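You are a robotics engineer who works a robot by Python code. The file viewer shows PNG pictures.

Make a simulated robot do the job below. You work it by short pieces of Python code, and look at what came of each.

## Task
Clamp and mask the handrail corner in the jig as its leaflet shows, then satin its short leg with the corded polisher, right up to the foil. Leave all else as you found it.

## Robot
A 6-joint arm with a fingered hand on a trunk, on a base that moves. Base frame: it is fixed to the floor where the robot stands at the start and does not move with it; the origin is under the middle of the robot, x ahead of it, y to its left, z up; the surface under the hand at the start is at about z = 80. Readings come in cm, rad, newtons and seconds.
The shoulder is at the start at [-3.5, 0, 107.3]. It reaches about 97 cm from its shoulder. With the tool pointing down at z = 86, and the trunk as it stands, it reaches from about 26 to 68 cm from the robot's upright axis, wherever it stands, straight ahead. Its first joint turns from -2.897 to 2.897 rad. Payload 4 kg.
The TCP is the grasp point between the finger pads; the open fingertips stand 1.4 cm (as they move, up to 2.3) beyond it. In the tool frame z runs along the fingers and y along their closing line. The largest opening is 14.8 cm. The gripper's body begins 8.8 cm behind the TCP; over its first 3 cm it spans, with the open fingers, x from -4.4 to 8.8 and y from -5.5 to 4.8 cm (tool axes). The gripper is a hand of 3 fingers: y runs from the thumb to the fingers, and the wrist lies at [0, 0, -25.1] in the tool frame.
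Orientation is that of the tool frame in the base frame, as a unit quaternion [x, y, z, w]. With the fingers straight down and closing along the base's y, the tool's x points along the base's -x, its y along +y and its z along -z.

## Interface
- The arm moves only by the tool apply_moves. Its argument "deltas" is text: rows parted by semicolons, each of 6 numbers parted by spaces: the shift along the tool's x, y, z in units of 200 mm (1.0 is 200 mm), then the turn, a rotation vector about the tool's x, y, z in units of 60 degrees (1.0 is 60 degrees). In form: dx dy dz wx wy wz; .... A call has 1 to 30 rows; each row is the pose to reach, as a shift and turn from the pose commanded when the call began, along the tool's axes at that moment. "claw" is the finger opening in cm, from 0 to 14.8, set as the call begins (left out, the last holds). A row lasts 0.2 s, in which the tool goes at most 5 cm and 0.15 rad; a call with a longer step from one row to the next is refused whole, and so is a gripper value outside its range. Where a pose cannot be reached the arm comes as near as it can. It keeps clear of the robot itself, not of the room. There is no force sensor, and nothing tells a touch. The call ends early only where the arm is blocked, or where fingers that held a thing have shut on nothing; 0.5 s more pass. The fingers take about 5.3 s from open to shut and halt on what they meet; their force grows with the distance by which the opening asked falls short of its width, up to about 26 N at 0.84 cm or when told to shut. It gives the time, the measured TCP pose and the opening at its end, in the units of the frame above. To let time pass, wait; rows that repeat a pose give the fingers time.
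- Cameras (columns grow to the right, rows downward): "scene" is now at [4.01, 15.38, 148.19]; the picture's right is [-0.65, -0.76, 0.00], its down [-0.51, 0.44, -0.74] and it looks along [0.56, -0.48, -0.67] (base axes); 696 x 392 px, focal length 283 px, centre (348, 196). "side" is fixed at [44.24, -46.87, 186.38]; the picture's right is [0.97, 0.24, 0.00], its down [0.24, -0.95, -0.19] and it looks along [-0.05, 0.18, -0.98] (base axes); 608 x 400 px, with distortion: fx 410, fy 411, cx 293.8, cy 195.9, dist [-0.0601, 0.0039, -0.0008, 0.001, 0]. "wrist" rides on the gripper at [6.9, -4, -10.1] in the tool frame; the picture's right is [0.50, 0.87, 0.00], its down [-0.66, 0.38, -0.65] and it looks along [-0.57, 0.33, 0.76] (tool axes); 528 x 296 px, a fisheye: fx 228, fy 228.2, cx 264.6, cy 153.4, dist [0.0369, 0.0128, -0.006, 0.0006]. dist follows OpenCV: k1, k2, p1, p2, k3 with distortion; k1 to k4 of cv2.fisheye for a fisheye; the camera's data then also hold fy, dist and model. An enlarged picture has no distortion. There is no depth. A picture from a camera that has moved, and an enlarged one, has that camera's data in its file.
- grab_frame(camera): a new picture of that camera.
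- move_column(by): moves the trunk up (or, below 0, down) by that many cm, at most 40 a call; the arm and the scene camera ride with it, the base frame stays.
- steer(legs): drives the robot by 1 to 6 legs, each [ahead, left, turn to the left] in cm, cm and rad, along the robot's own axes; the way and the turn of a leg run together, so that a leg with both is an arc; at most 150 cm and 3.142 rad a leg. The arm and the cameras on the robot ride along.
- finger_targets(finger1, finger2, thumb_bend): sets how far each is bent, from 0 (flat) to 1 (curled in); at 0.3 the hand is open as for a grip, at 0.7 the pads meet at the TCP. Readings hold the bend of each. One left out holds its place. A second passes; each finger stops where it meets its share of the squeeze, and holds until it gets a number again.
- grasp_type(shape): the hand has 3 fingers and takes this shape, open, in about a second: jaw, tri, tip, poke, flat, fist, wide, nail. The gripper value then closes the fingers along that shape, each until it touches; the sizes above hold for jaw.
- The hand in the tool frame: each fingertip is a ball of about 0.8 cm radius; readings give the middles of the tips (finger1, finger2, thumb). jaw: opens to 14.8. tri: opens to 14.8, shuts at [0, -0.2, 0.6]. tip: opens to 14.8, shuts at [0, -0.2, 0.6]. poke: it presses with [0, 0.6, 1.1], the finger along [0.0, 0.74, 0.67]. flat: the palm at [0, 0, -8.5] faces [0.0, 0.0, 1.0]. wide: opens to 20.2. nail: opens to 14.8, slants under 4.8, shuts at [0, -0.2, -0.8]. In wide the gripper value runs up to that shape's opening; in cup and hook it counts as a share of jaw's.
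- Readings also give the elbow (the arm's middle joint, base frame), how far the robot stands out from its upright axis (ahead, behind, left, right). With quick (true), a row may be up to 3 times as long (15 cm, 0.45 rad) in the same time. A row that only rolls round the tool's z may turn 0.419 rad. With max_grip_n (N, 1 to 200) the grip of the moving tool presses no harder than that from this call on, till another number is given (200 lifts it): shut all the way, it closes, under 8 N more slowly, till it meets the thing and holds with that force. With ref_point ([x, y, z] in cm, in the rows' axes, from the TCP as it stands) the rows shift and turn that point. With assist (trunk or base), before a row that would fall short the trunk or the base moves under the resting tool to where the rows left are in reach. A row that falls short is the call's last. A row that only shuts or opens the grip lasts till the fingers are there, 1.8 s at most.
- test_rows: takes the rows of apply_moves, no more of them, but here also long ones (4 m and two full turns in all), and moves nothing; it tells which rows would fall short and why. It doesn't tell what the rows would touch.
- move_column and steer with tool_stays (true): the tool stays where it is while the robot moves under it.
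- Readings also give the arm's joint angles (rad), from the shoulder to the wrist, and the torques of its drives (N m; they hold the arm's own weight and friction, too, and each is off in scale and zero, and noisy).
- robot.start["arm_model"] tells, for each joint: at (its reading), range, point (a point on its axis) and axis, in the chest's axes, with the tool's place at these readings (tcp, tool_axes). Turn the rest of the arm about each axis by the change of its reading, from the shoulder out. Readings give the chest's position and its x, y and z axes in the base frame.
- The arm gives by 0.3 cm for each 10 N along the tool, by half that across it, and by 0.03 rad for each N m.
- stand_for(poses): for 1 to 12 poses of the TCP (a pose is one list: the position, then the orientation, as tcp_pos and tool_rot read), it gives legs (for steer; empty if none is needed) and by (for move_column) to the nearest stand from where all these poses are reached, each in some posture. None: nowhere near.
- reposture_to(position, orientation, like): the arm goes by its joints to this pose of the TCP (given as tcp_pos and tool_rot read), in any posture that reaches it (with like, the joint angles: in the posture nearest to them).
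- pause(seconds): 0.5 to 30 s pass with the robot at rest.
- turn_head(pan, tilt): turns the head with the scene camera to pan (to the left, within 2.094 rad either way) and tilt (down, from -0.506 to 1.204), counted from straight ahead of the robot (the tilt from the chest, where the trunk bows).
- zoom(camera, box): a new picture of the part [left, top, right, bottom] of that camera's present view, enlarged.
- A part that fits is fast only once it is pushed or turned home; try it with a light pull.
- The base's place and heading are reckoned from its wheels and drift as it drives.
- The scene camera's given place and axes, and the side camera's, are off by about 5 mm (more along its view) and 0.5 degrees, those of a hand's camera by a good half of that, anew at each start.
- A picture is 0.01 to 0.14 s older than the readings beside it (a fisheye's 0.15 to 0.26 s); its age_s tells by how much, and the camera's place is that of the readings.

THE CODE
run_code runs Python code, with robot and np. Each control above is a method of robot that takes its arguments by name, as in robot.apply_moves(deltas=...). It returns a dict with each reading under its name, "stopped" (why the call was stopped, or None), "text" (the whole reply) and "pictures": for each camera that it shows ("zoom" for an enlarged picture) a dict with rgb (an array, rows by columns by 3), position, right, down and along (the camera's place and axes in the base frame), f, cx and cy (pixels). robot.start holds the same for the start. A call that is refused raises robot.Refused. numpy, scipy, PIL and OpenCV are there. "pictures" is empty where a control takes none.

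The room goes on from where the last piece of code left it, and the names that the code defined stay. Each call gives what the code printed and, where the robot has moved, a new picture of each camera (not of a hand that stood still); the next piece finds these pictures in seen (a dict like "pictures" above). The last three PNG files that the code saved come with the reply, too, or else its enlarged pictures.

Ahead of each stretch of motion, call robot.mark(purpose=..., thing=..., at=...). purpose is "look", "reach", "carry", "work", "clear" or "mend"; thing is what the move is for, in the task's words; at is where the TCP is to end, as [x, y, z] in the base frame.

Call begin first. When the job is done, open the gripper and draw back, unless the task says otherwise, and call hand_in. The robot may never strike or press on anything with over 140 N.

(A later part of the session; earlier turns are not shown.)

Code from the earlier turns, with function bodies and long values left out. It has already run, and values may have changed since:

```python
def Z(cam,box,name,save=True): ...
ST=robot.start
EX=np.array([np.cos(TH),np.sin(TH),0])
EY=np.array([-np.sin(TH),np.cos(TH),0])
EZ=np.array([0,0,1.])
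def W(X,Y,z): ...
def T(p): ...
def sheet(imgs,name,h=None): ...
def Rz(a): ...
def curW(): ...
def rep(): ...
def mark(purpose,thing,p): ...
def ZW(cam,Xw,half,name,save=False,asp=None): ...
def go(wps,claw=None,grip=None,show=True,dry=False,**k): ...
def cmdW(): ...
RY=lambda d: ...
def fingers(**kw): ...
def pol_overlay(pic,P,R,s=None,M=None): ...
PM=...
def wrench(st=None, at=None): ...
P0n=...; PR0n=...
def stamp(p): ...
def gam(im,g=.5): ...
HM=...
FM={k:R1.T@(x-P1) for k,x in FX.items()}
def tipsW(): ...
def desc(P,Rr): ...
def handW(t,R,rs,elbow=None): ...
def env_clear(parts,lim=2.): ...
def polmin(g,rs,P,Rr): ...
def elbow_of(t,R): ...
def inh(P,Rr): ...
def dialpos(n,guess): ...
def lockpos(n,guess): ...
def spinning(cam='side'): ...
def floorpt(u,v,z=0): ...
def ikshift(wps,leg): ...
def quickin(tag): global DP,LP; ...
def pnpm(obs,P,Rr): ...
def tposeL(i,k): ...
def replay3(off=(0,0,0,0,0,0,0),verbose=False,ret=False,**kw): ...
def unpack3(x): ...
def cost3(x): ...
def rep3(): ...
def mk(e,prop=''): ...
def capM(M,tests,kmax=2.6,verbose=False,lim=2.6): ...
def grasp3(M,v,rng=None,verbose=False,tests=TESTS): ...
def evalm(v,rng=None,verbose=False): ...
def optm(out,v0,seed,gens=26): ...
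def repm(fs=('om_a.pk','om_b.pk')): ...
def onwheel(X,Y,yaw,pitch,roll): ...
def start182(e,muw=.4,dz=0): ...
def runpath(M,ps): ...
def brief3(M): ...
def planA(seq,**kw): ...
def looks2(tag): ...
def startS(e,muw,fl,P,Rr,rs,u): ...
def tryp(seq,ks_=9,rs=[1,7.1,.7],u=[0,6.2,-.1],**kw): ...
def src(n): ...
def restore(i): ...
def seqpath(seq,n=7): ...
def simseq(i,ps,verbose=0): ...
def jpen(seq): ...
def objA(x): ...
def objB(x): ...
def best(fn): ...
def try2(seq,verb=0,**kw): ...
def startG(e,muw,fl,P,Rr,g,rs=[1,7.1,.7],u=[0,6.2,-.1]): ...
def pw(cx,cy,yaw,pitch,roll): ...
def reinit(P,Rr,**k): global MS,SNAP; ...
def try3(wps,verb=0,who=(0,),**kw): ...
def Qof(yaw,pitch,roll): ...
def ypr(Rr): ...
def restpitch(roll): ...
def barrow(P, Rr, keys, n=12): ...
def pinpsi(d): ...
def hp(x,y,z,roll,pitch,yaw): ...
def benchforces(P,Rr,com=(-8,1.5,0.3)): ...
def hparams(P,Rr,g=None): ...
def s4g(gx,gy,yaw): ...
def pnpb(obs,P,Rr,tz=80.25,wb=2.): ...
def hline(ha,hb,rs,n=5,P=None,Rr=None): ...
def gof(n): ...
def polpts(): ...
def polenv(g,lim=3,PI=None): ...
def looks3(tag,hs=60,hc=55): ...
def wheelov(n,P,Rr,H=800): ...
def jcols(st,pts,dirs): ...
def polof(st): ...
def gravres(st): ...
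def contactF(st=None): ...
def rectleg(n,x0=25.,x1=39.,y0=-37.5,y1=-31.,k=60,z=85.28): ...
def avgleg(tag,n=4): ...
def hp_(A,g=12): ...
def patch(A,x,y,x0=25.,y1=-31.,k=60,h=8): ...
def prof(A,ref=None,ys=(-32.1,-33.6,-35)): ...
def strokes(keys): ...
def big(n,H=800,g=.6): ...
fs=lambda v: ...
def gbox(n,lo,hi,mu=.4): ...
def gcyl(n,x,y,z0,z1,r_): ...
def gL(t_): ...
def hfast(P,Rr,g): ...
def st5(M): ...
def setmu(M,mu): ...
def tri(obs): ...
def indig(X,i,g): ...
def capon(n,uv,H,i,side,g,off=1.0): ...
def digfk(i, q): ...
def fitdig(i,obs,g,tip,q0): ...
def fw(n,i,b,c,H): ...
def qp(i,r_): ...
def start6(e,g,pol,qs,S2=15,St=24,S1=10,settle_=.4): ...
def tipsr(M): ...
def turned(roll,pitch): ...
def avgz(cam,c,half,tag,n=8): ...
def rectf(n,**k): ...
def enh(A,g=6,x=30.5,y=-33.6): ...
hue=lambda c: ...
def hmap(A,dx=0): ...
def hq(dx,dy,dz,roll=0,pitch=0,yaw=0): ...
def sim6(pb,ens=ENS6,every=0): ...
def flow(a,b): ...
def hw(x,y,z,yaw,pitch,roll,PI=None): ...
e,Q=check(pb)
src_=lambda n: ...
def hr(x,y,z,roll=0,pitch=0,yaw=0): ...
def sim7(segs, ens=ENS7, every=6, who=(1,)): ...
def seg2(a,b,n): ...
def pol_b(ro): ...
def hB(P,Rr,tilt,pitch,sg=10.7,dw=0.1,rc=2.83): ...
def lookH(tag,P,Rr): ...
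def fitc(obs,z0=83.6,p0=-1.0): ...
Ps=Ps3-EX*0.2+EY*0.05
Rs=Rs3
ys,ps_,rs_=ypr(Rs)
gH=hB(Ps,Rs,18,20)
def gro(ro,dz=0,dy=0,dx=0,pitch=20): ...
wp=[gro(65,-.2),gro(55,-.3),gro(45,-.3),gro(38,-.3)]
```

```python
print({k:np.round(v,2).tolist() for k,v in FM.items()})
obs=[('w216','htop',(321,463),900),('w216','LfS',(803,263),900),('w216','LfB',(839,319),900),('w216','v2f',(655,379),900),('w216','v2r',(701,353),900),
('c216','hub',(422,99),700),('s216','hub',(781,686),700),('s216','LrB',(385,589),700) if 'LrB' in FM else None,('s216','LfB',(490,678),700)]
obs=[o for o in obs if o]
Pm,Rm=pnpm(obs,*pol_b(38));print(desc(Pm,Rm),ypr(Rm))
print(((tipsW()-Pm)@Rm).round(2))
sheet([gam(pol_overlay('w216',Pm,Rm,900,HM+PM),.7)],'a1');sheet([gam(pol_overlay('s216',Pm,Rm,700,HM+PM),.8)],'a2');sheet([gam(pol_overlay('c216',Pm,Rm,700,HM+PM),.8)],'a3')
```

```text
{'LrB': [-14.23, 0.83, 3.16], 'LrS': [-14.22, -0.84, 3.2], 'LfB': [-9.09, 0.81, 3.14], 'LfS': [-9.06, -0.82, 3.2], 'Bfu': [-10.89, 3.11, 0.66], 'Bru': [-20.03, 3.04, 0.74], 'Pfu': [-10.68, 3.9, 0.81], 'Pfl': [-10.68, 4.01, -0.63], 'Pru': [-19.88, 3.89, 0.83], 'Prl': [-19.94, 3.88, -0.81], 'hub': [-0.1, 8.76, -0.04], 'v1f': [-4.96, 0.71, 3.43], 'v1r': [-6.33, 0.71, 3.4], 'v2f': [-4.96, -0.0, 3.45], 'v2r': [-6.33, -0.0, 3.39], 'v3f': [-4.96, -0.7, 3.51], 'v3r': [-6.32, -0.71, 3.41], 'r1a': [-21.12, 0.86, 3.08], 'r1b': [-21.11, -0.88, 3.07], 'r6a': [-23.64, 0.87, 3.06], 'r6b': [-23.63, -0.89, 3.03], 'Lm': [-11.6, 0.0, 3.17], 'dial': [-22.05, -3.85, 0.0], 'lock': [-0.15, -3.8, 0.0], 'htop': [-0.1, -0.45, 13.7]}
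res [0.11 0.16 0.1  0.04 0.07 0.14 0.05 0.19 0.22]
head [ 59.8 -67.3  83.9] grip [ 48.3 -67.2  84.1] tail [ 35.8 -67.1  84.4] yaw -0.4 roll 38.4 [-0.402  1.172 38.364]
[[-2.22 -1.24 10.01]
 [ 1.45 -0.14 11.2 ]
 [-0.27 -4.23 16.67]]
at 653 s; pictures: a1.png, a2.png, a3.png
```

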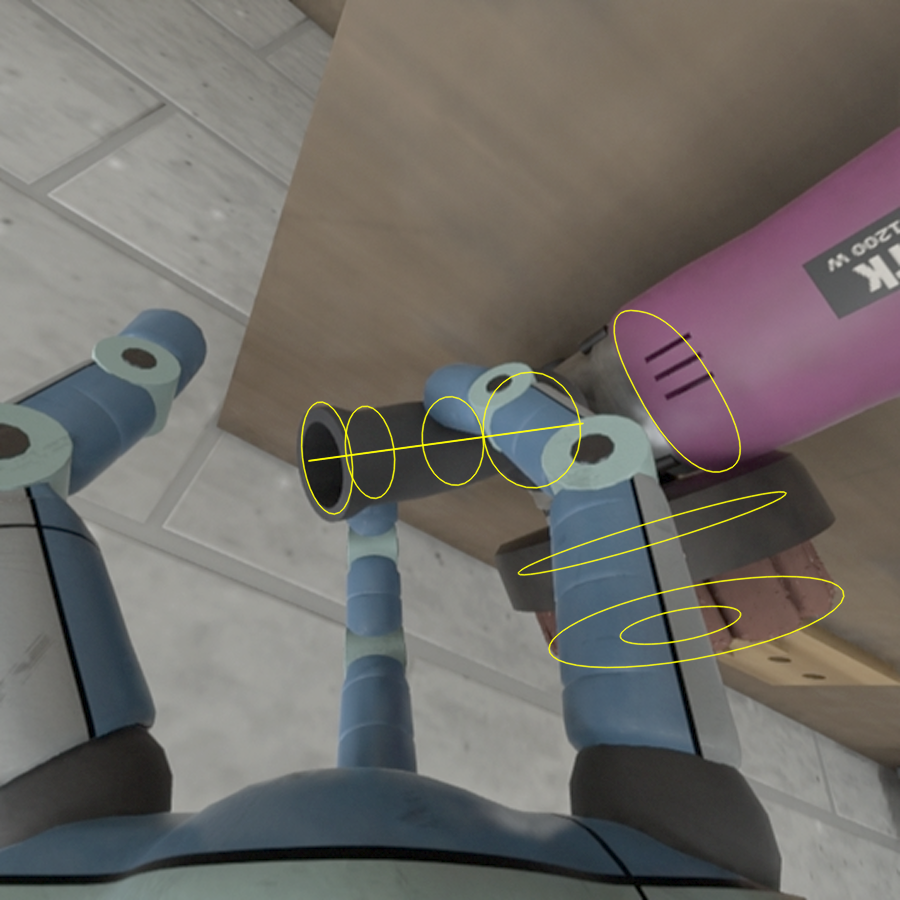

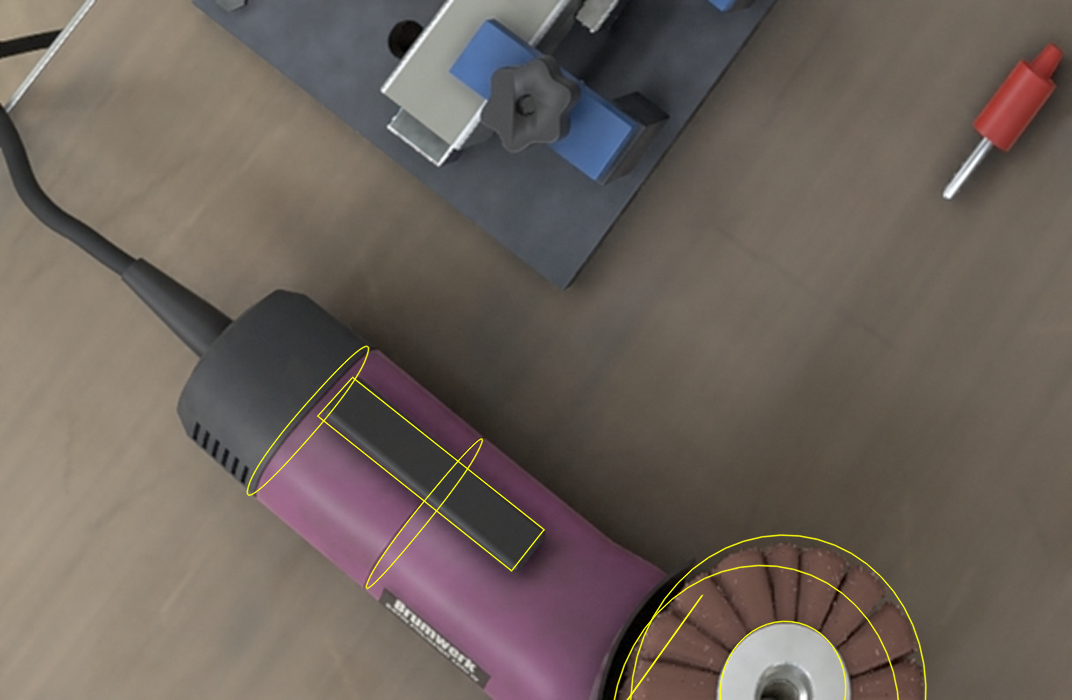

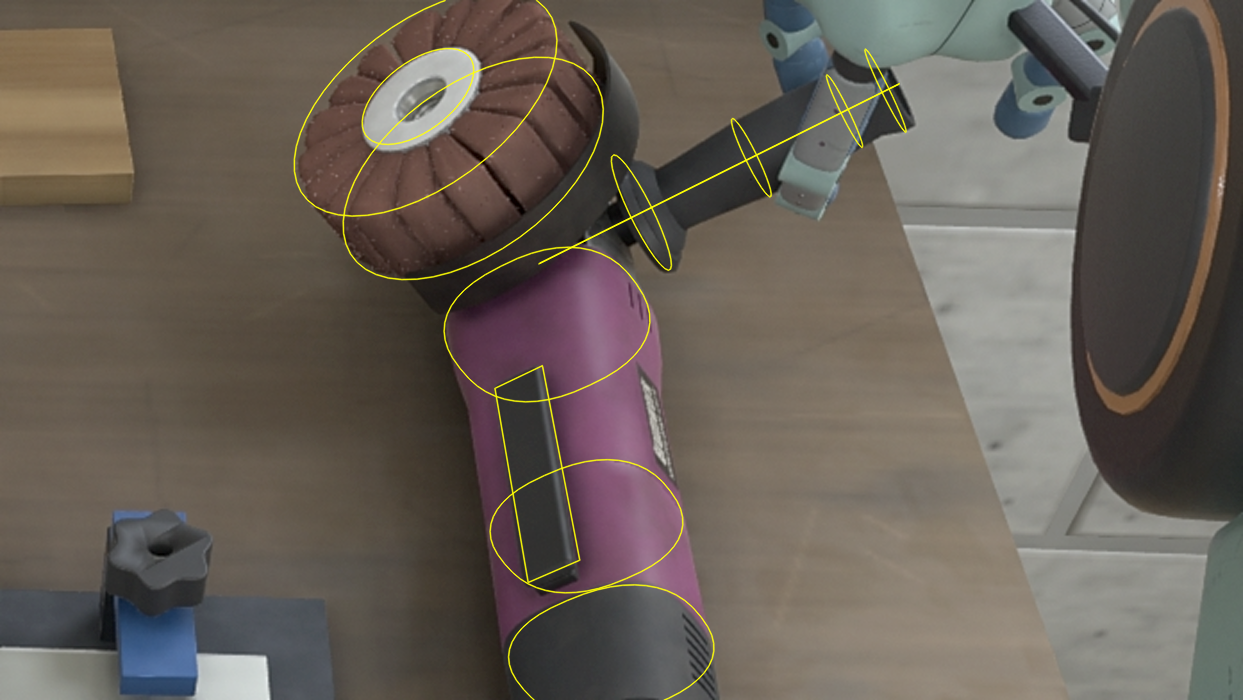

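```python
wp=[gro(30,-.25,0,.1,20.3),gro(20,-.15,0.05,.3,20.8),gro(10,-.05,0.1,.5,21.3),gro(-2.5,0,0.15,.6,21.5)]
print(ikshift(wp,[0,0,0]))
print([T(x).round(1) for x in wp[-1][0]+np.array(ST['fingertips'])@wp[-1][1].T])
mark('carry','corded polisher, rolled onto its back as found',wp[-1][0])
go(wp,v=1.0,vend=.25,blend=1)
print(wrench())
lookH('217',*pol_b(-2.5))
```

```text
(array([-18., -66., 107.]), [(np.float64(0.0), [0.52, 1.0, 0.0, 0.71, 0.13, 0.93, -1.8]), (np.float64(0.0), [0.55, 1.06, 0.0, 0.66, 0.22, 0.94, -1.87]), (np.float64(0.0), [0.58, 1.13, 0.0, 0.59, 0.31, 0.95, -1.93]), (np.float64(0.0), [0.62, 1.23, 0.0, 0.48, 0.41, 1.0, -1.98])])
[array([ 58.5, -79.6,  81.2]), array([ 62.2, -80.2,  82.7]), array([ 60.5, -86.9,  81.1])]
rows 11 max err 0.00 qmin [ 0.489  0.97   0.     0.477  0.055  0.925 -1.977] qmax [ 0.616  1.226  0.     0.738  0.408  1.005 -1.74 ] qend [ 0.616  1.226  0.     0.477  0.408  1.005 -1.977]
t 655.8 stopped None | TCP(table) [ 60.115 -80.985  82.83 ] head 91.3 z-axis [ 0.366  0.154 -0.918] meas-cmd [-0.062 -0.184  0.187] rot err [ 0.003 -0.002 -0.008] w 6.03
  tips [[2.32, 0.92, 0.92], [-1.68, 0.43, 0.71], [0.02, -6.26, 0.59]] bend [0.6, 0.64, 0.42]
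  q [0.618, 1.21, 0.0, 0.51, 0.412, 0.988, -1.993] tq [2.07, -28.11, -1.8, -7.17, 0.9, -0.82, 0.04] chest [-43.35, -54.27, 107.77] base [-36.53, -54.23, -0.02]
(array([ 0.8, -3.2, -0.3]), array([ 34., 113.,  38.]))
at 656 s; pictures: scene, wrist, side, a1.png, a2.png, a3.png
```

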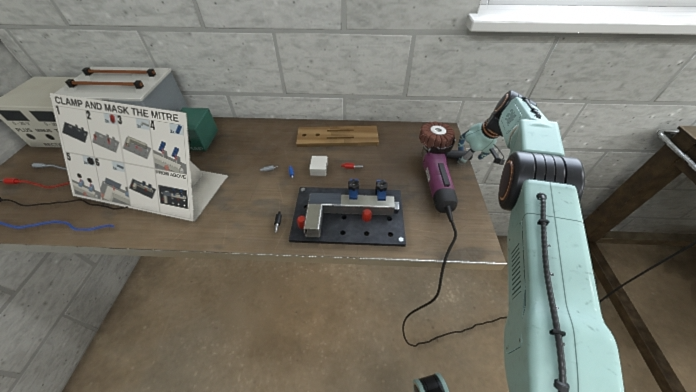

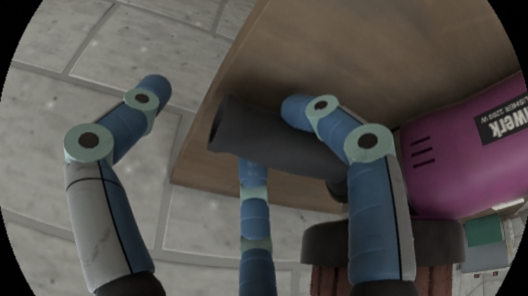

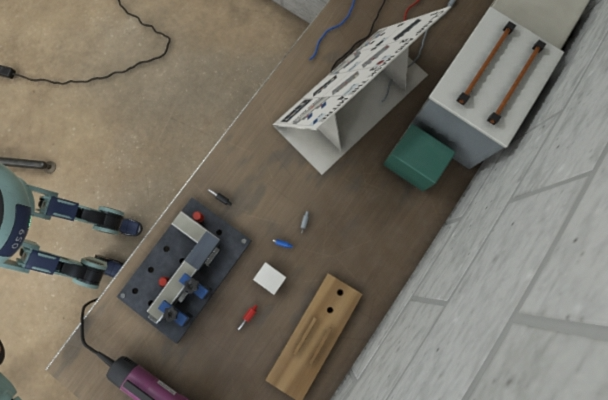

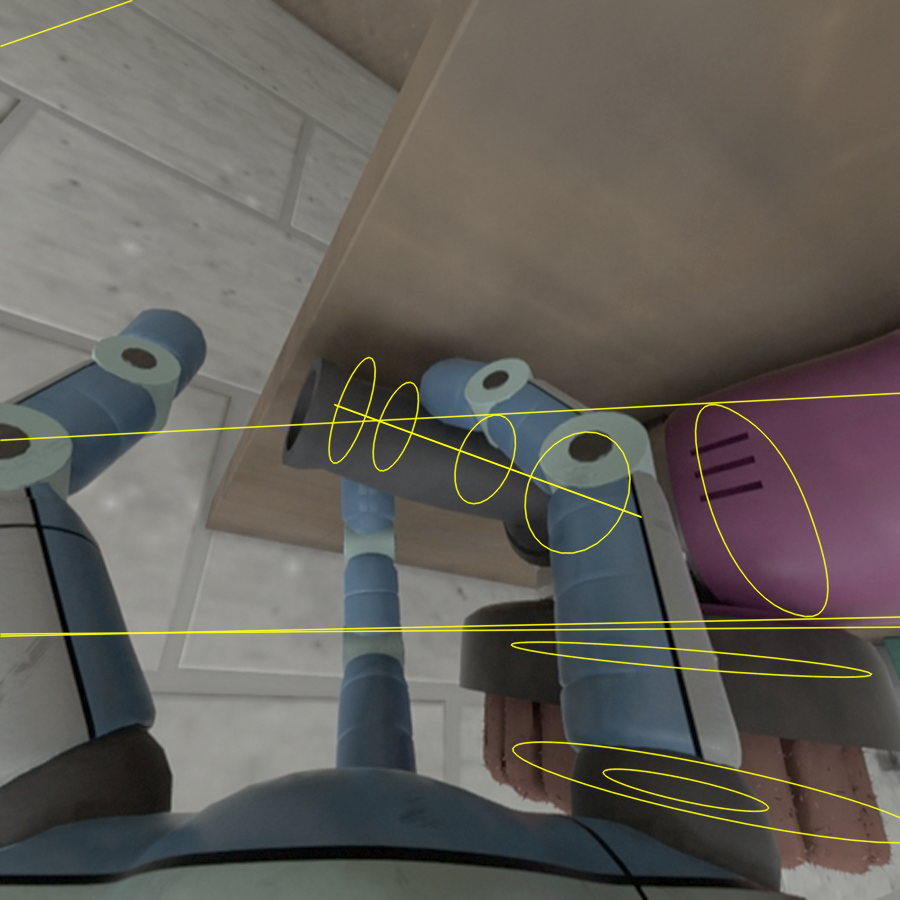

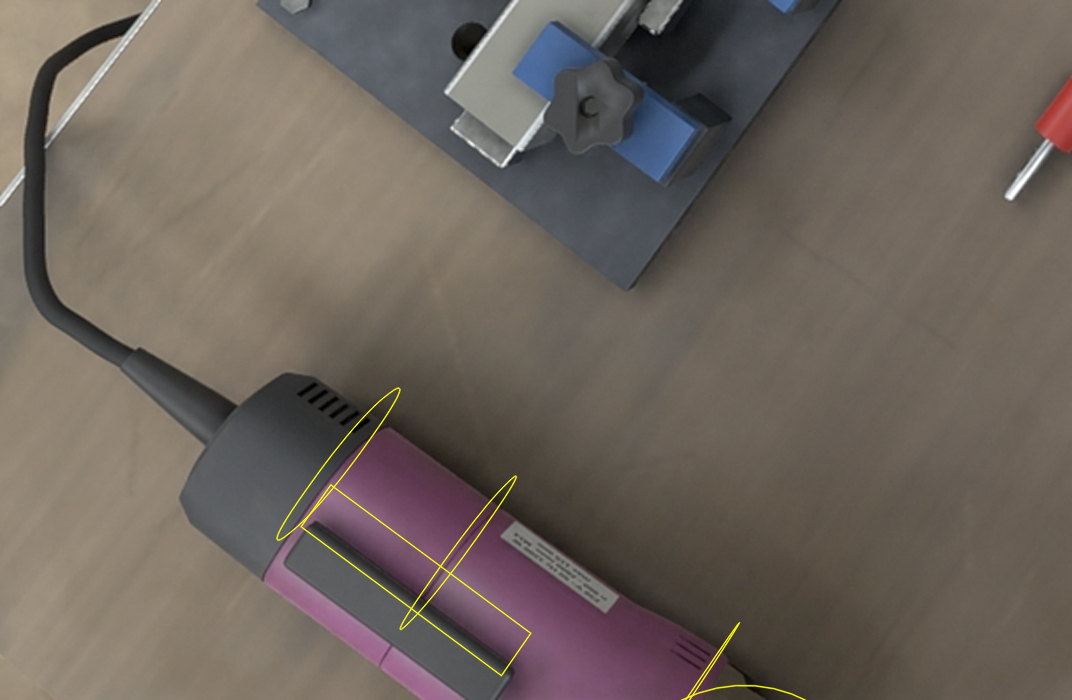

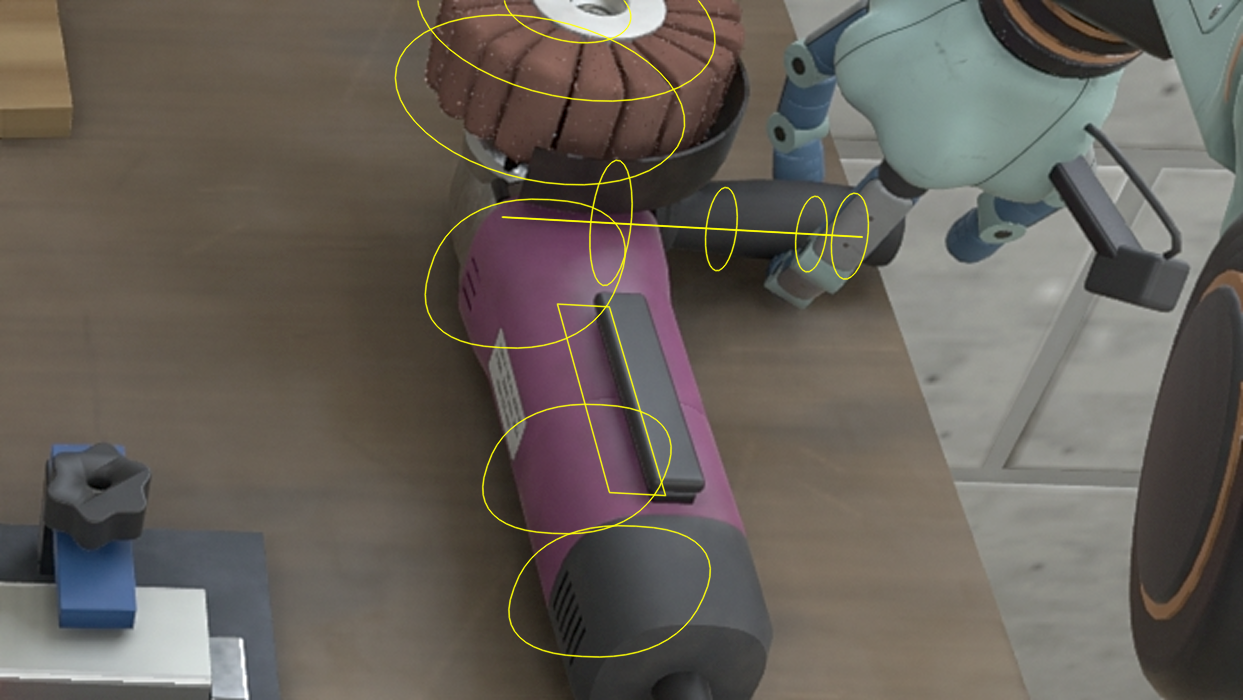

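```python
ZW('scene',W(50,-71,85),85,'c218')
sheet([gam(pol_overlay('c218',P0n,PR0n,700,HM+PM),.8)],'a3')
s0=robot.start['pictures']['side']['rgb'];s1=robot.grab_frame(camera='side')['pictures']['side']['rgb']
from PIL import Image
a=np.vstack([s0[280:400,50:260],s1[280:400,50:260]])
Image.fromarray(a).resize((a.shape[1]*5,a.shape[0]*5),Image.BICUBIC).save('a1.png')
```

```text
at 656 s; pictures: a3.png, a1.png
```

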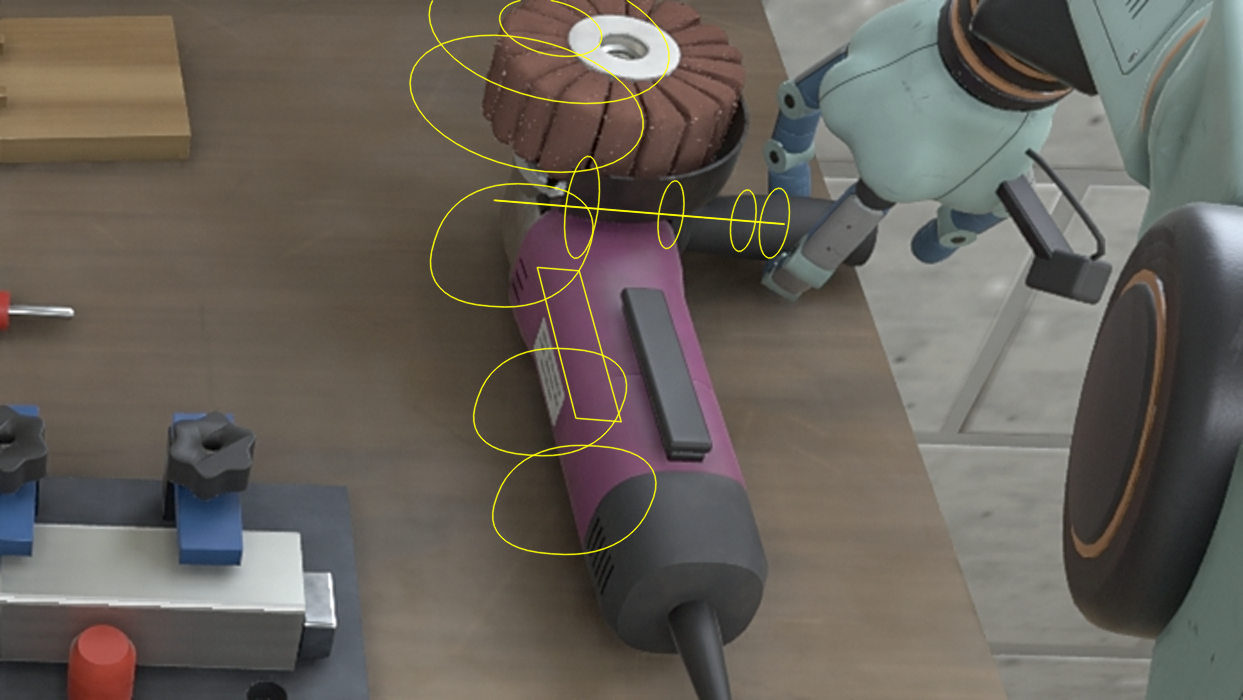

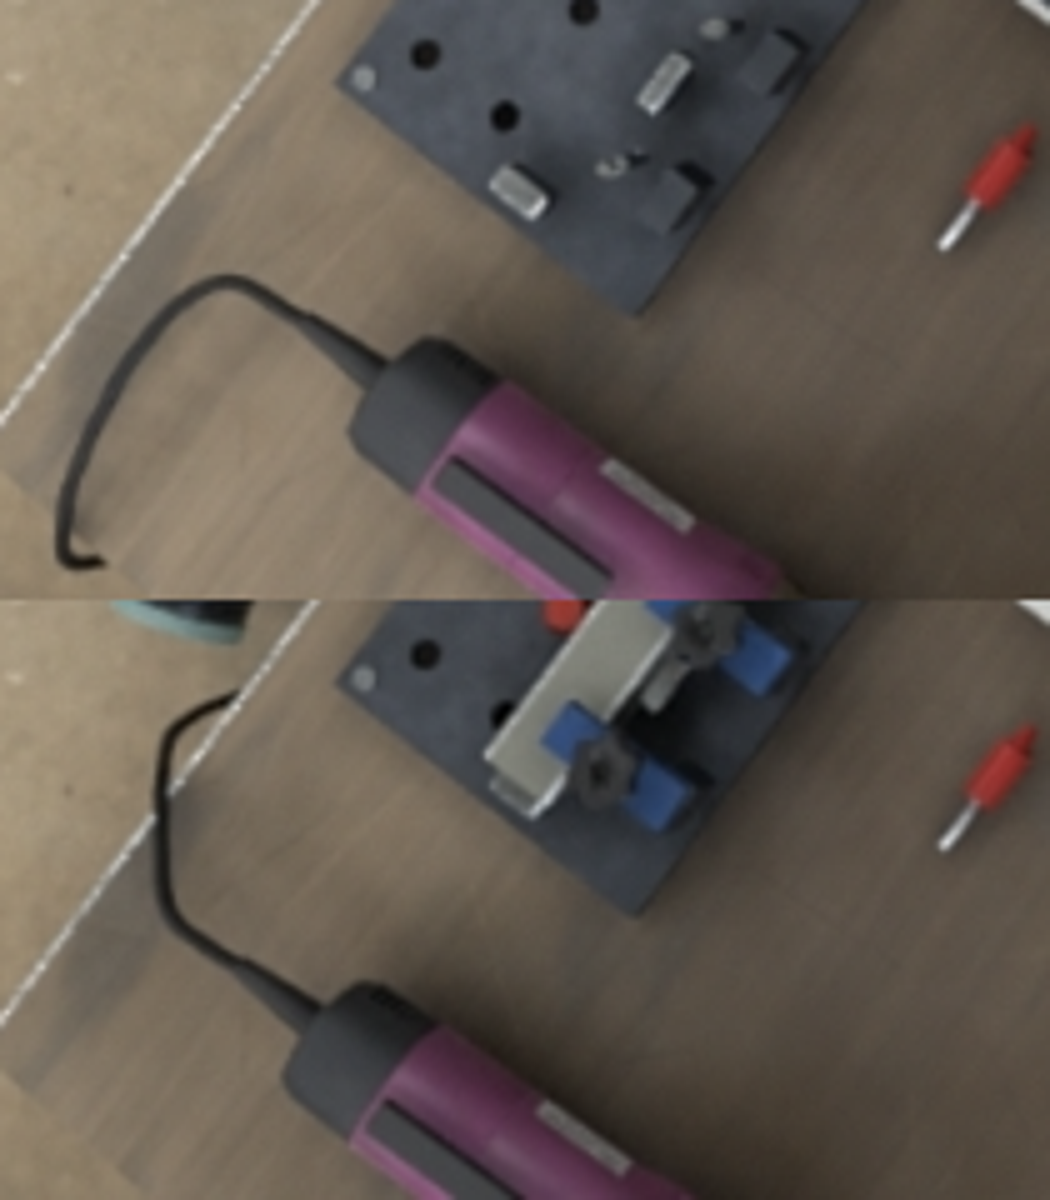

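```python
obs=[('w217','htop',(299,412),900),('w217','v2f',(696,474),900),('w217','v2r',(753,459),900),('w217','v1f',(701,498),900),('w217','v3r',(748,436),900),
('c218','hub',(624,47),700),('c218','Pfu',(663,290),700),('c218','Pru',(711,447),700),('c218','Prl',(669,446),700),('s217','Pru',(286,563),700),('s217','Prl',(313,524),700)]
Pb,Rb=pnpm(obs,*pol_b(-2.5));print(desc(Pb,Rb),ypr(Rb));print(desc(P0n,PR0n))
print(((tipsW()-Pb)@Rb).round(2),T(Pb+Rb@FM['htop']).round(2))
t,R=curW()
for r in [5,4.4,4,3.7,3.3,3]:
    p=t+R@[0,-r,.6];print(r,T(p).round(2),((p-Pb)@Rb).round(2))
print(polmin((t,R),[2.5,1.8,3.7],Pb,Rb).round(2))
sheet([gam(pol_overlay('w217',Pb,Rb,900,HM),.7)],'a1');sheet([gam(pol_overlay('c218',Pb,Rb,700,HM+PM),.8)],'a3')
```

```text
res [0.13 0.04 0.08 0.02 0.15 0.17 0.03 0.09 0.1  0.11 0.15]
head [ 60.1 -70.   83.6] grip [ 48.6 -70.2  84.1] tail [ 36.1 -70.4  84.6] yaw 1.0 roll 357.0 [  0.95    2.453 357.037]
head [ 61.4 -66.6  83.2] grip [ 49.9 -66.9  83.8] tail [ 37.5 -67.1  84.4] yaw 1.1 roll 355.6
[[-1.89 -1.86  9.97]
 [ 1.68 -0.09 10.6 ]
 [ 0.17 -1.38 17.21]] [ 60.18 -83.62  82.42]
5 [ 60.45 -85.83  81.5 ] [ 0.17 -1.24 15.96]
4.4 [ 60.44 -85.24  81.59] [ 0.16 -1.18 15.36]
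4 [ 60.43 -84.84  81.65] [ 0.16 -1.14 14.96]
3.7 [ 60.42 -84.55  81.7 ] [ 0.15 -1.11 14.67]
3.3 [ 60.41 -84.15  81.76] [ 0.15 -1.07 14.27]
3 [ 60.4  -83.85  81.81] [ 0.15 -1.04 13.97]
[-0.34 -0.72 -0.1   3.13]
at 656 s; pictures: a1.png, a3.png
```

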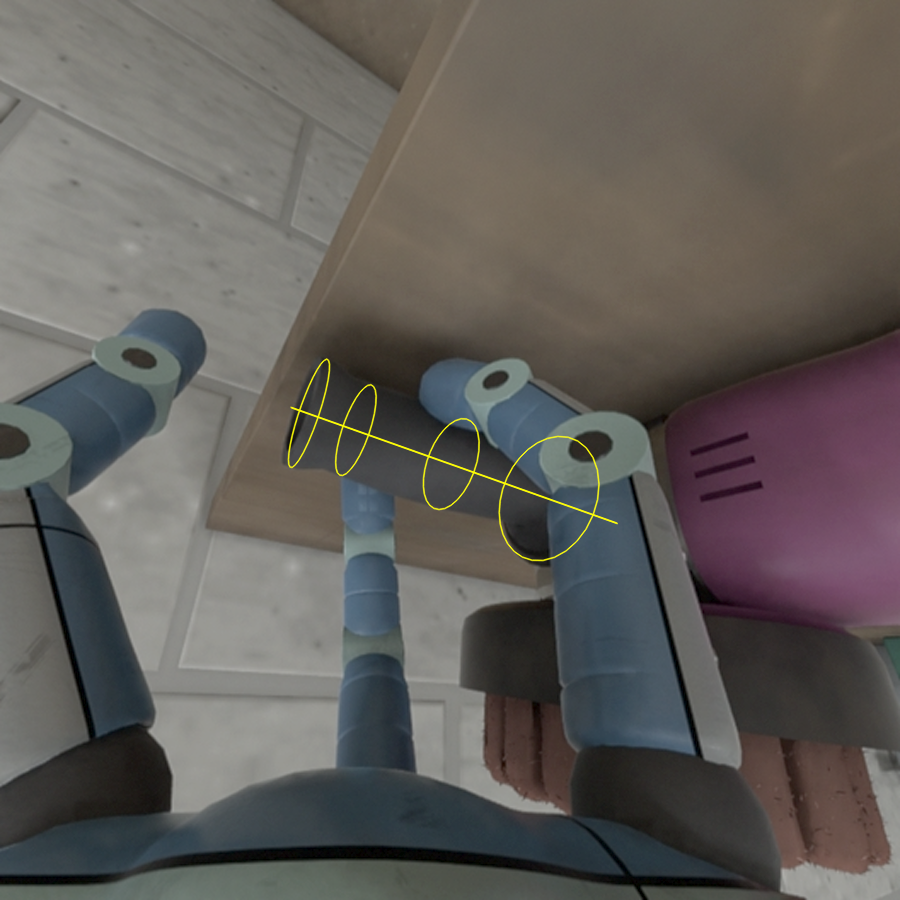

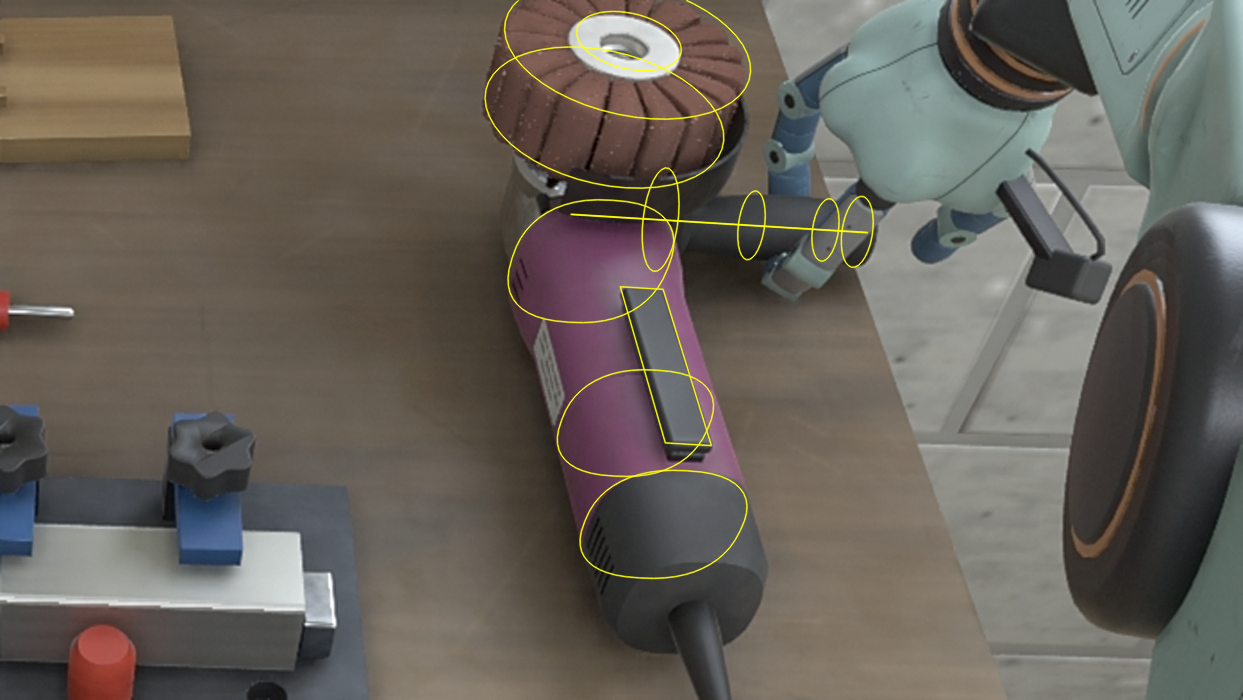

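```python
tc,Rc_=cmdW();piv=W(38,-70.4,82)
def slid(a,dx,dz):
    Q=Rz(np.radians(a));return piv+Q@(tc-piv)+EX*dx+EZ*dz,Q@Rc_
wp=[slid(3.7,.1,-.03),slid(7.5,.2,-.08)]
print([T(p).round(2) for p,_ in wp]);o=ikshift(wp,[0,0,0]);print(o)
assert max(e for e,_ in o[1])<0.05 and o[1][-1][1][3]>0.38
mark('carry','corded polisher, slid to where it was found',wp[-1][0])
fingers(thumb_bend=.56)
go(wp,v=.8,vend=.25,blend=1)
print(wrench())
Q=Rz(np.radians(7.5));Pb2,Rb2=piv+Q@(Pb-piv)+EX*.2,Q@Rb
stamp(Z('wrist',[110,0,450,296],'w219',False));ZW('scene',W(50,-71,85),85,'c219');ZW('side',W(48,-66,84),85,'s219')
sheet([gam(pol_overlay('w219',Pb2,Rb2,900,HM),.7)],'a1');sheet([gam(pol_overlay('s219',P0n,PR0n,700,HM+PM),.8)],'a2');sheet([gam(pol_overlay('c219',P0n,PR0n,700,HM+PM),.8)],'a3')
```

```text
[array([ 60.9 , -79.35,  82.61]), array([ 61.55, -77.82,  82.56])]
(array([-18., -66., 107.]), [(np.float64(0.07), [0.6, 1.35, 0.0, 0.21, 0.39, 1.14, -1.97]), (np.float64(0.62), [0.58, 1.35, 0.0, 0.21, 0.4, 1.15, -2.02])])
Traceback (most recent call last):
  File "code417", line 6, in <module>
    assert max(e for e,_ in o[1])<0.05 and o[1][-1][1][3]>0.38
           ^^^^^^^^^^^^^^^^^^^^^^^^^^^^^^^^^^^^^^^^^^^^^^^^^^^
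AssertionError
at 656 s; pictures: none, as the robot has not moved
```

```python
def slid(a,dx,dz,dp):
    Q=Rz(np.radians(a));return piv+Q@(tc-piv)+EX*dx+EZ*dz,Q@RY(-dp)@Rc_
wp=[slid(3.7,0,0,2.2),slid(7.5,0,0,4.2)]
print([T(p).round(2) for p,_ in wp],T(wp[-1][1][:,2]).round(2));o=ikshift(wp,[0,0,0]);print(o)
print([T(x).round(1) for x in wp[-1][0]+np.array(ST['fingertips'])@wp[-1][1].T])
assert max(e for e,_ in o[1])<0.05 and o[1][-1][1][3]>0.38
mark('carry','corded polisher, slid to where it was found',wp[-1][0])
fingers(thumb_bend=.56)
go(wp,v=.8,vend=.25,blend=1)
print(wrench())
Q=Rz(np.radians(7.5));Pb2,Rb2=piv+Q@(Pb-piv),Q@Rb
stamp(Z('wrist',[110,0,450,296],'w219',False));ZW('scene',W(50,-71,85),85,'c219');ZW('side',W(48,-66,84),85,'s219')
sheet([gam(pol_overlay('w219',Pb2,Rb2,900,HM),.7)],'a1');sheet([gam(pol_overlay('s219',P0n,PR0n,700,HM+PM),.8)],'a2');sheet([gam(pol_overlay('c219',P0n,PR0n,700,HM+PM),.8)],'a3')
```

```text
[array([ 60.8 , -79.35,  82.64]), array([ 61.35, -77.82,  82.64])] [ 0.41  0.21 -0.89]
(array([-18., -66., 107.]), [(np.float64(0.0), [0.6, 1.21, 0.0, 0.52, 0.45, 0.96, -2.06]), (np.float64(0.0), [0.59, 1.21, 0.0, 0.53, 0.5, 0.94, -2.15])])
[array([ 59.5, -76.9,  81. ]), array([ 63.1, -77.1,  82.8]), array([ 62.5, -83.8,  81.1])]
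t 656.7 stopped None | TCP(table) [ 60.127 -80.959  82.81 ] head 91.2 z-axis [ 0.368  0.156 -0.917] meas-cmd [-0.051 -0.158  0.167] rot err [ 0.001 -0.004 -0.006] w 3.41
  tips [[2.32, 0.92, 0.92], [-1.68, 0.43, 0.71], [0.0, -3.58, 0.59]] bend [0.6, 0.64, 0.55]
  q [0.618, 1.208, 0.0, 0.511, 0.414, 0.984, -1.993] tq [2.44, -27.37, -1.32, -7.05, 0.88, -0.58, -0.04] chest [-43.35, -54.27, 107.77] base [-36.53, -54.24, -0.02]
rows 5 max err 0.00 qmin [ 0.592  1.207  0.     0.487  0.415  0.942 -2.151] qmax [ 0.614  1.222  0.     0.533  0.496  0.997 -1.991] qend [ 0.592  1.207  0.     0.533  0.496  0.942 -2.151]
t 658.2 stopped None | TCP(table) [ 61.293 -78.126  82.78 ] head 99.0 z-axis [ 0.409  0.2   -0.89 ] meas-cmd [-0.052 -0.309  0.137] rot err [ 0.012 -0.001 -0.004] w 3.22
  tips [[2.28, 0.74, 0.77], [-1.83, 0.32, 0.7], [0.04, -3.41, 0.56]] bend [0.61, 0.64, 0.57]
  q [0.593, 1.197, 0.0, 0.548, 0.489, 0.93, -2.152] tq [-0.52, -27.0, -1.68, -5.98, 1.56, 0.61, -0.04] chest [-43.34, -54.3, 107.77] base [-36.53, -54.23, -0.02]
(array([ 3.1, -5.8, -0. ]), array([-32.,  91.,   2.]))
at 658 s; pictures: scene, wrist, side, a1.png, a2.png, a3.png
```

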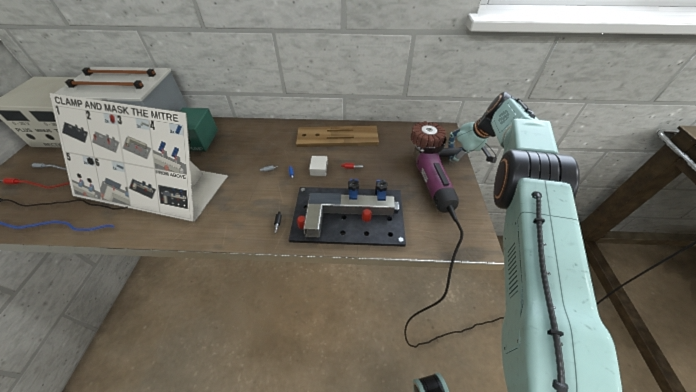

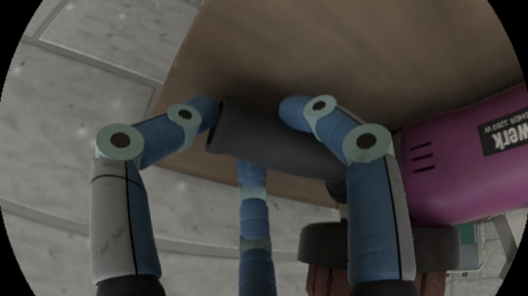

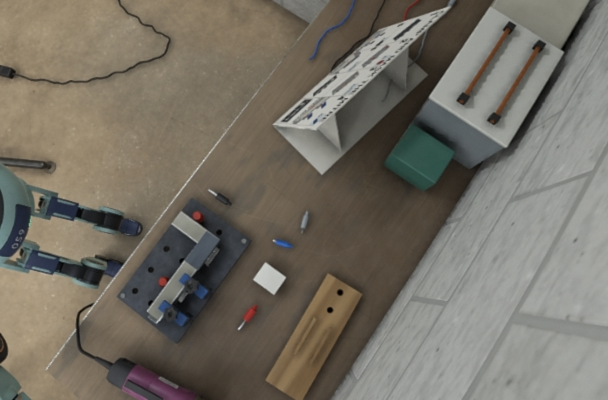

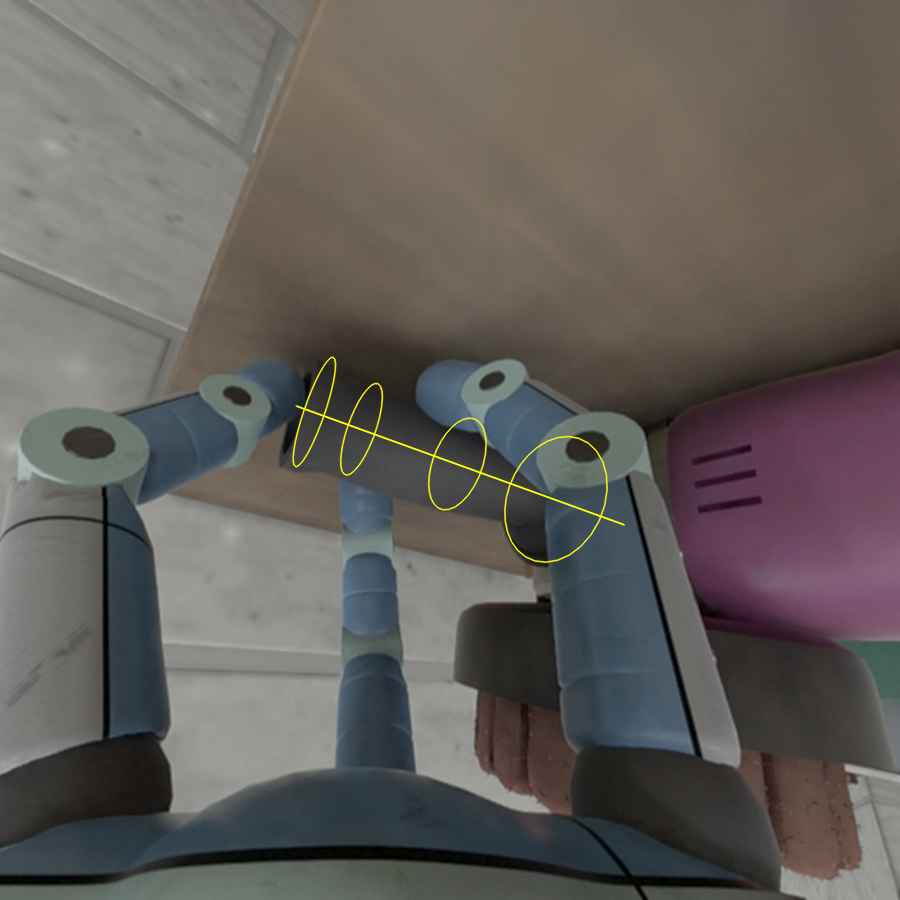

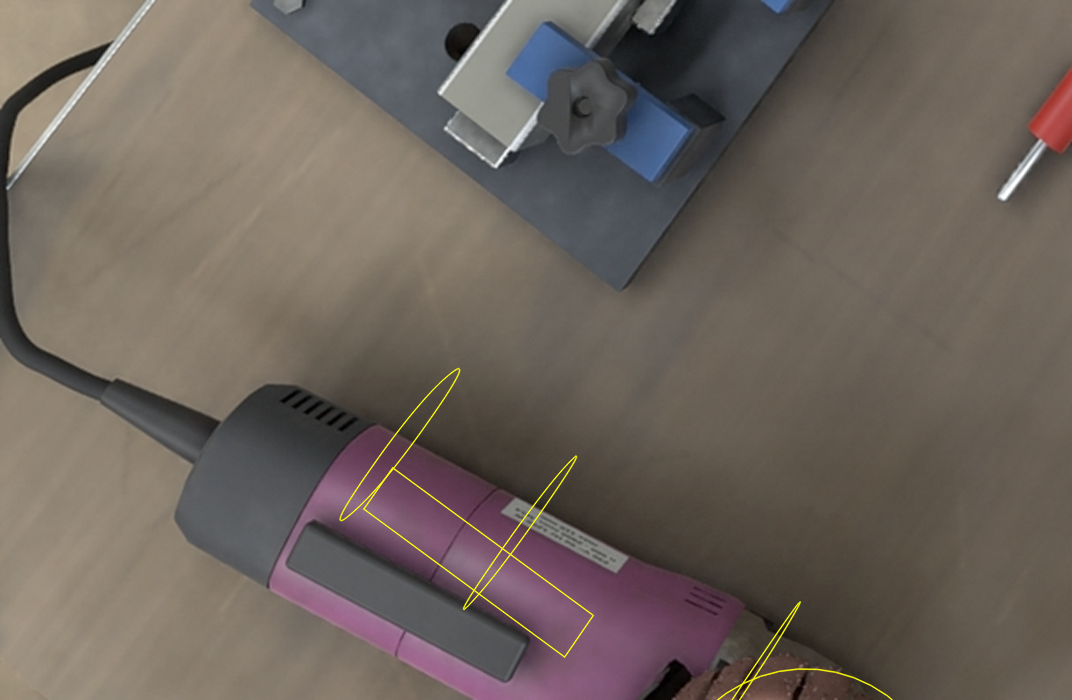

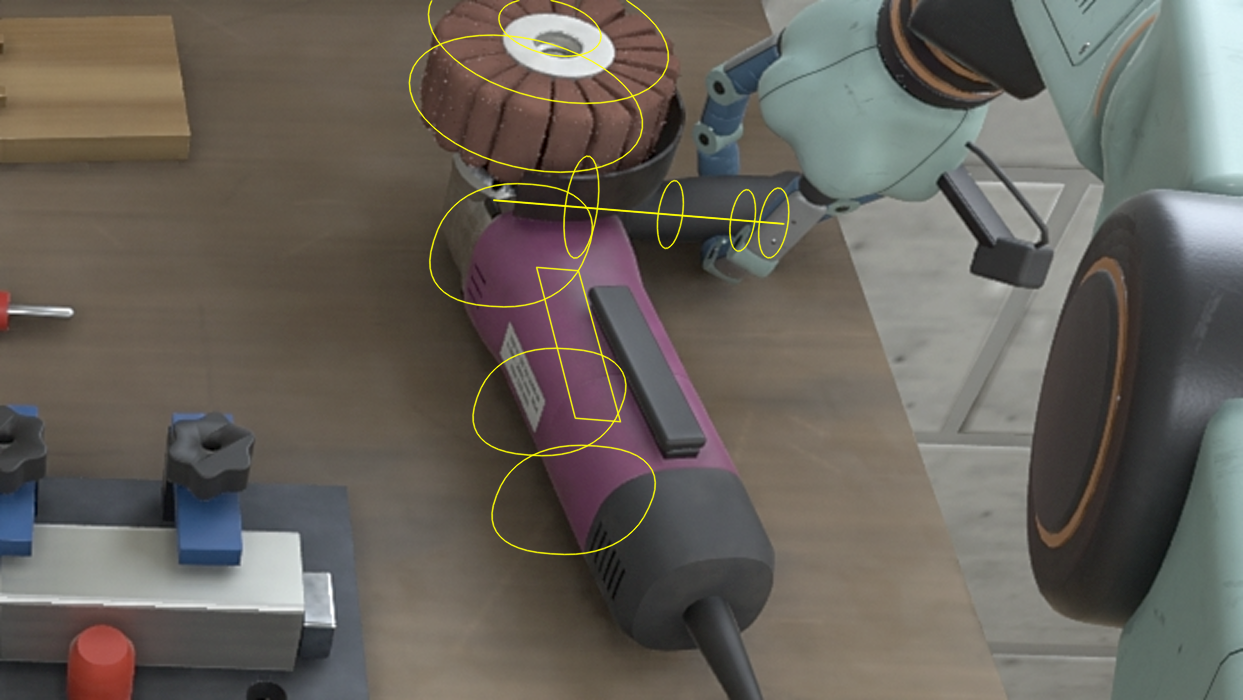

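```python
obs=[('w219','v2f',(695,484),900),('w219','v2r',(755,474),900),('w219','v1f',(699,509),900),('w219','v3r',(750,448),900),
('c219','hub',(559,44),700),('c219','Pfu',(630,287),700),('c219','Pru',(705,442),700),('c219','Prl',(663,444),700),('s219','Pru',(286,563),700),('s219','Prl',(308,520),700),('s219','Pfu',(508,681),700),('s219','Pfl',(528,638),700)]
Pb3,Rb3=pnpm(obs,Pb2,Rb2);print(desc(Pb3,Rb3),ypr(Rb3))
print(((tipsW()-Pb3)@Rb3).round(2),[T(x).round(2) for x in tipsW()])
t,R=cmdW();rs3=[3.2,4.2,5.0]
for d in [(0,0,0),(-.3,-.1,.5),(-.7,-.2,1.3),(-1.0,-.4,2.2),(-1.4,-.6,3.5),(-2.2,-.9,5.5),(-4,-1.3,10),(-8,-1,18)]:
    g=(t+EX*d[0]+EY*d[1]+EZ*d[2],R);print(d,polmin(g,rs3,Pb3,Rb3).round(2),env_clear(handW(*g,rs3,elbow_of(*g))))
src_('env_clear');print(ST['joint angles'],robot.start['tcp_pos'],robot.start['tool_rot'],robot.start['joint angles'])
```

```text
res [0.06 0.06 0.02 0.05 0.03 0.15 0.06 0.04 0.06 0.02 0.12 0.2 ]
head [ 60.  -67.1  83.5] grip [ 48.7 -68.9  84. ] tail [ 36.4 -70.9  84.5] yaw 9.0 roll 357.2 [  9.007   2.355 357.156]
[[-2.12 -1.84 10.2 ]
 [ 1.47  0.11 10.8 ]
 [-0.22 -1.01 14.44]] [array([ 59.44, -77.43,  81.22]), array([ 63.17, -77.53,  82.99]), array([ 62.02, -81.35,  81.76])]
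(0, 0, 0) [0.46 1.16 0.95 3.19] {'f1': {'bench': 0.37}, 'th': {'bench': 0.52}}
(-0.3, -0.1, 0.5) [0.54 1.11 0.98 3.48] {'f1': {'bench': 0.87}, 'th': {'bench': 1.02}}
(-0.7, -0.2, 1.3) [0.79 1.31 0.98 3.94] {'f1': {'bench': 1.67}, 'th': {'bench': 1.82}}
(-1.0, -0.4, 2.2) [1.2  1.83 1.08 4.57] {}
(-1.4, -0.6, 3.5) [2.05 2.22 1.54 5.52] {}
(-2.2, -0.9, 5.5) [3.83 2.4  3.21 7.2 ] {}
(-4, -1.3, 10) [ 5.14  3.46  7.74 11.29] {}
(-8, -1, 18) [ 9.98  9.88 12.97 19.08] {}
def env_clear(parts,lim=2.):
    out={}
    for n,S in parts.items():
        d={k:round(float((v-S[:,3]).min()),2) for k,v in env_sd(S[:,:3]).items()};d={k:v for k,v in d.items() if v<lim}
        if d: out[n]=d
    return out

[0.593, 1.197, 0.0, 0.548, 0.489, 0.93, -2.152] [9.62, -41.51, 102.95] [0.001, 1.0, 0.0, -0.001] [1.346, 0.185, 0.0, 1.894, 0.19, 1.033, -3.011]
at 658 s; pictures: none, as the robot has not moved
```

```python
t,R=cmdW()
wp=[(t+W(-1.0,-.4,2.2)-W(0,0,0),R),(t+W(-3,-1.3,8)-W(0,0,0),R)]
end=(W(46,-80,108),RY(10)@R)
print(ikshift(wp+[end],[0,0,0]))
mark('clear','corded polisher',end[0])
fingers(finger1=.575,finger2=.53,thumb_bend=.47)
print(wrench(),[T(x).round(2) for x in tipsW()])
go(wp+[end],v=4,vend=.4,blend=[1,3])
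print(wrench())
ZW('scene',W(50,-71,85),85,'c220');ZW('side',W(48,-66,84),85,'s220')
sheet([gam(pol_overlay('s220',Pb3,Rb3,700,HM+PM),.8)],'a2');sheet([gam(pol_overlay('c220',Pb3,Rb3,700,HM+PM),.8)],'a3')
```

```text
(array([-18., -66., 107.]), [(np.float64(0.0), [0.6, 1.11, 0.0, 0.67, 0.52, 0.91, -2.19]), (np.float64(0.0), [0.63, 0.96, 0.0, 0.82, 0.53, 0.93, -2.22]), (np.float64(0.0), [0.72, 0.55, 0.0, 1.07, 0.42, 1.26, -2.14])])
t 659.4 stopped None | TCP(table) [ 61.308 -77.831  82.74 ] head 99.3 z-axis [ 0.407  0.208 -0.889] meas-cmd [-0.038 -0.014  0.097] rot err [ 0.003 -0.    -0.004] w 5.65
  tips [[2.75, 1.47, 0.77], [-3.42, 1.9, 0.52], [-0.04, -5.13, 0.6]] bend [0.57, 0.53, 0.47]
  q [0.592, 1.196, 0.0, 0.555, 0.494, 0.927, -2.154] tq [3.82, -27.3, -1.53, -6.63, 0.45, -0.2, -0.02] chest [-43.32, -54.27, 107.77] base [-36.53, -54.24, -0.02]
(array([-1.1,  0.2, -0.3]), array([-19.,  -4., -12.])) [array([ 58.91, -76.45,  81.1 ]), array([ 64.29, -75.6 ,  84.04]), array([ 62.4 , -82.71,  81.43])]
rows 14 max err 0.00 qmin [ 0.594  0.548  0.     0.561  0.422  0.913 -2.215] qmax [ 0.721  1.188  0.     1.068  0.527  1.259 -2.139] qend [ 0.721  0.548  0.     1.068  0.422  1.259 -2.139]
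t 663.3 stopped None | TCP(table) [ 46.023 -80.021 108.11 ] head 97.4 z-axis [ 0.251  0.204 -0.946] meas-cmd [ 0.023 -0.02   0.11 ] rot err [ 0.008 -0.005 -0.003] w 5.66
  tips [[2.79, 1.64, 0.59], [-3.41, 2.01, 0.62], [-0.04, -5.13, 0.6]] bend [0.57, 0.53, 0.47]
  q [0.719, 0.545, 0.0, 1.073, 0.419, 1.25, -2.14] tq [3.35, -21.19, -1.4, -6.3, 0.49, -0.14, -0.05] chest [-43.32, -54.27, 107.77] base [-36.53, -54.23, -0.02]
(array([ 0.1, -0.3,  0.1]), array([-2., 24., -0.]))
at 663 s; pictures: scene, wrist, side, a2.png, a3.png
```

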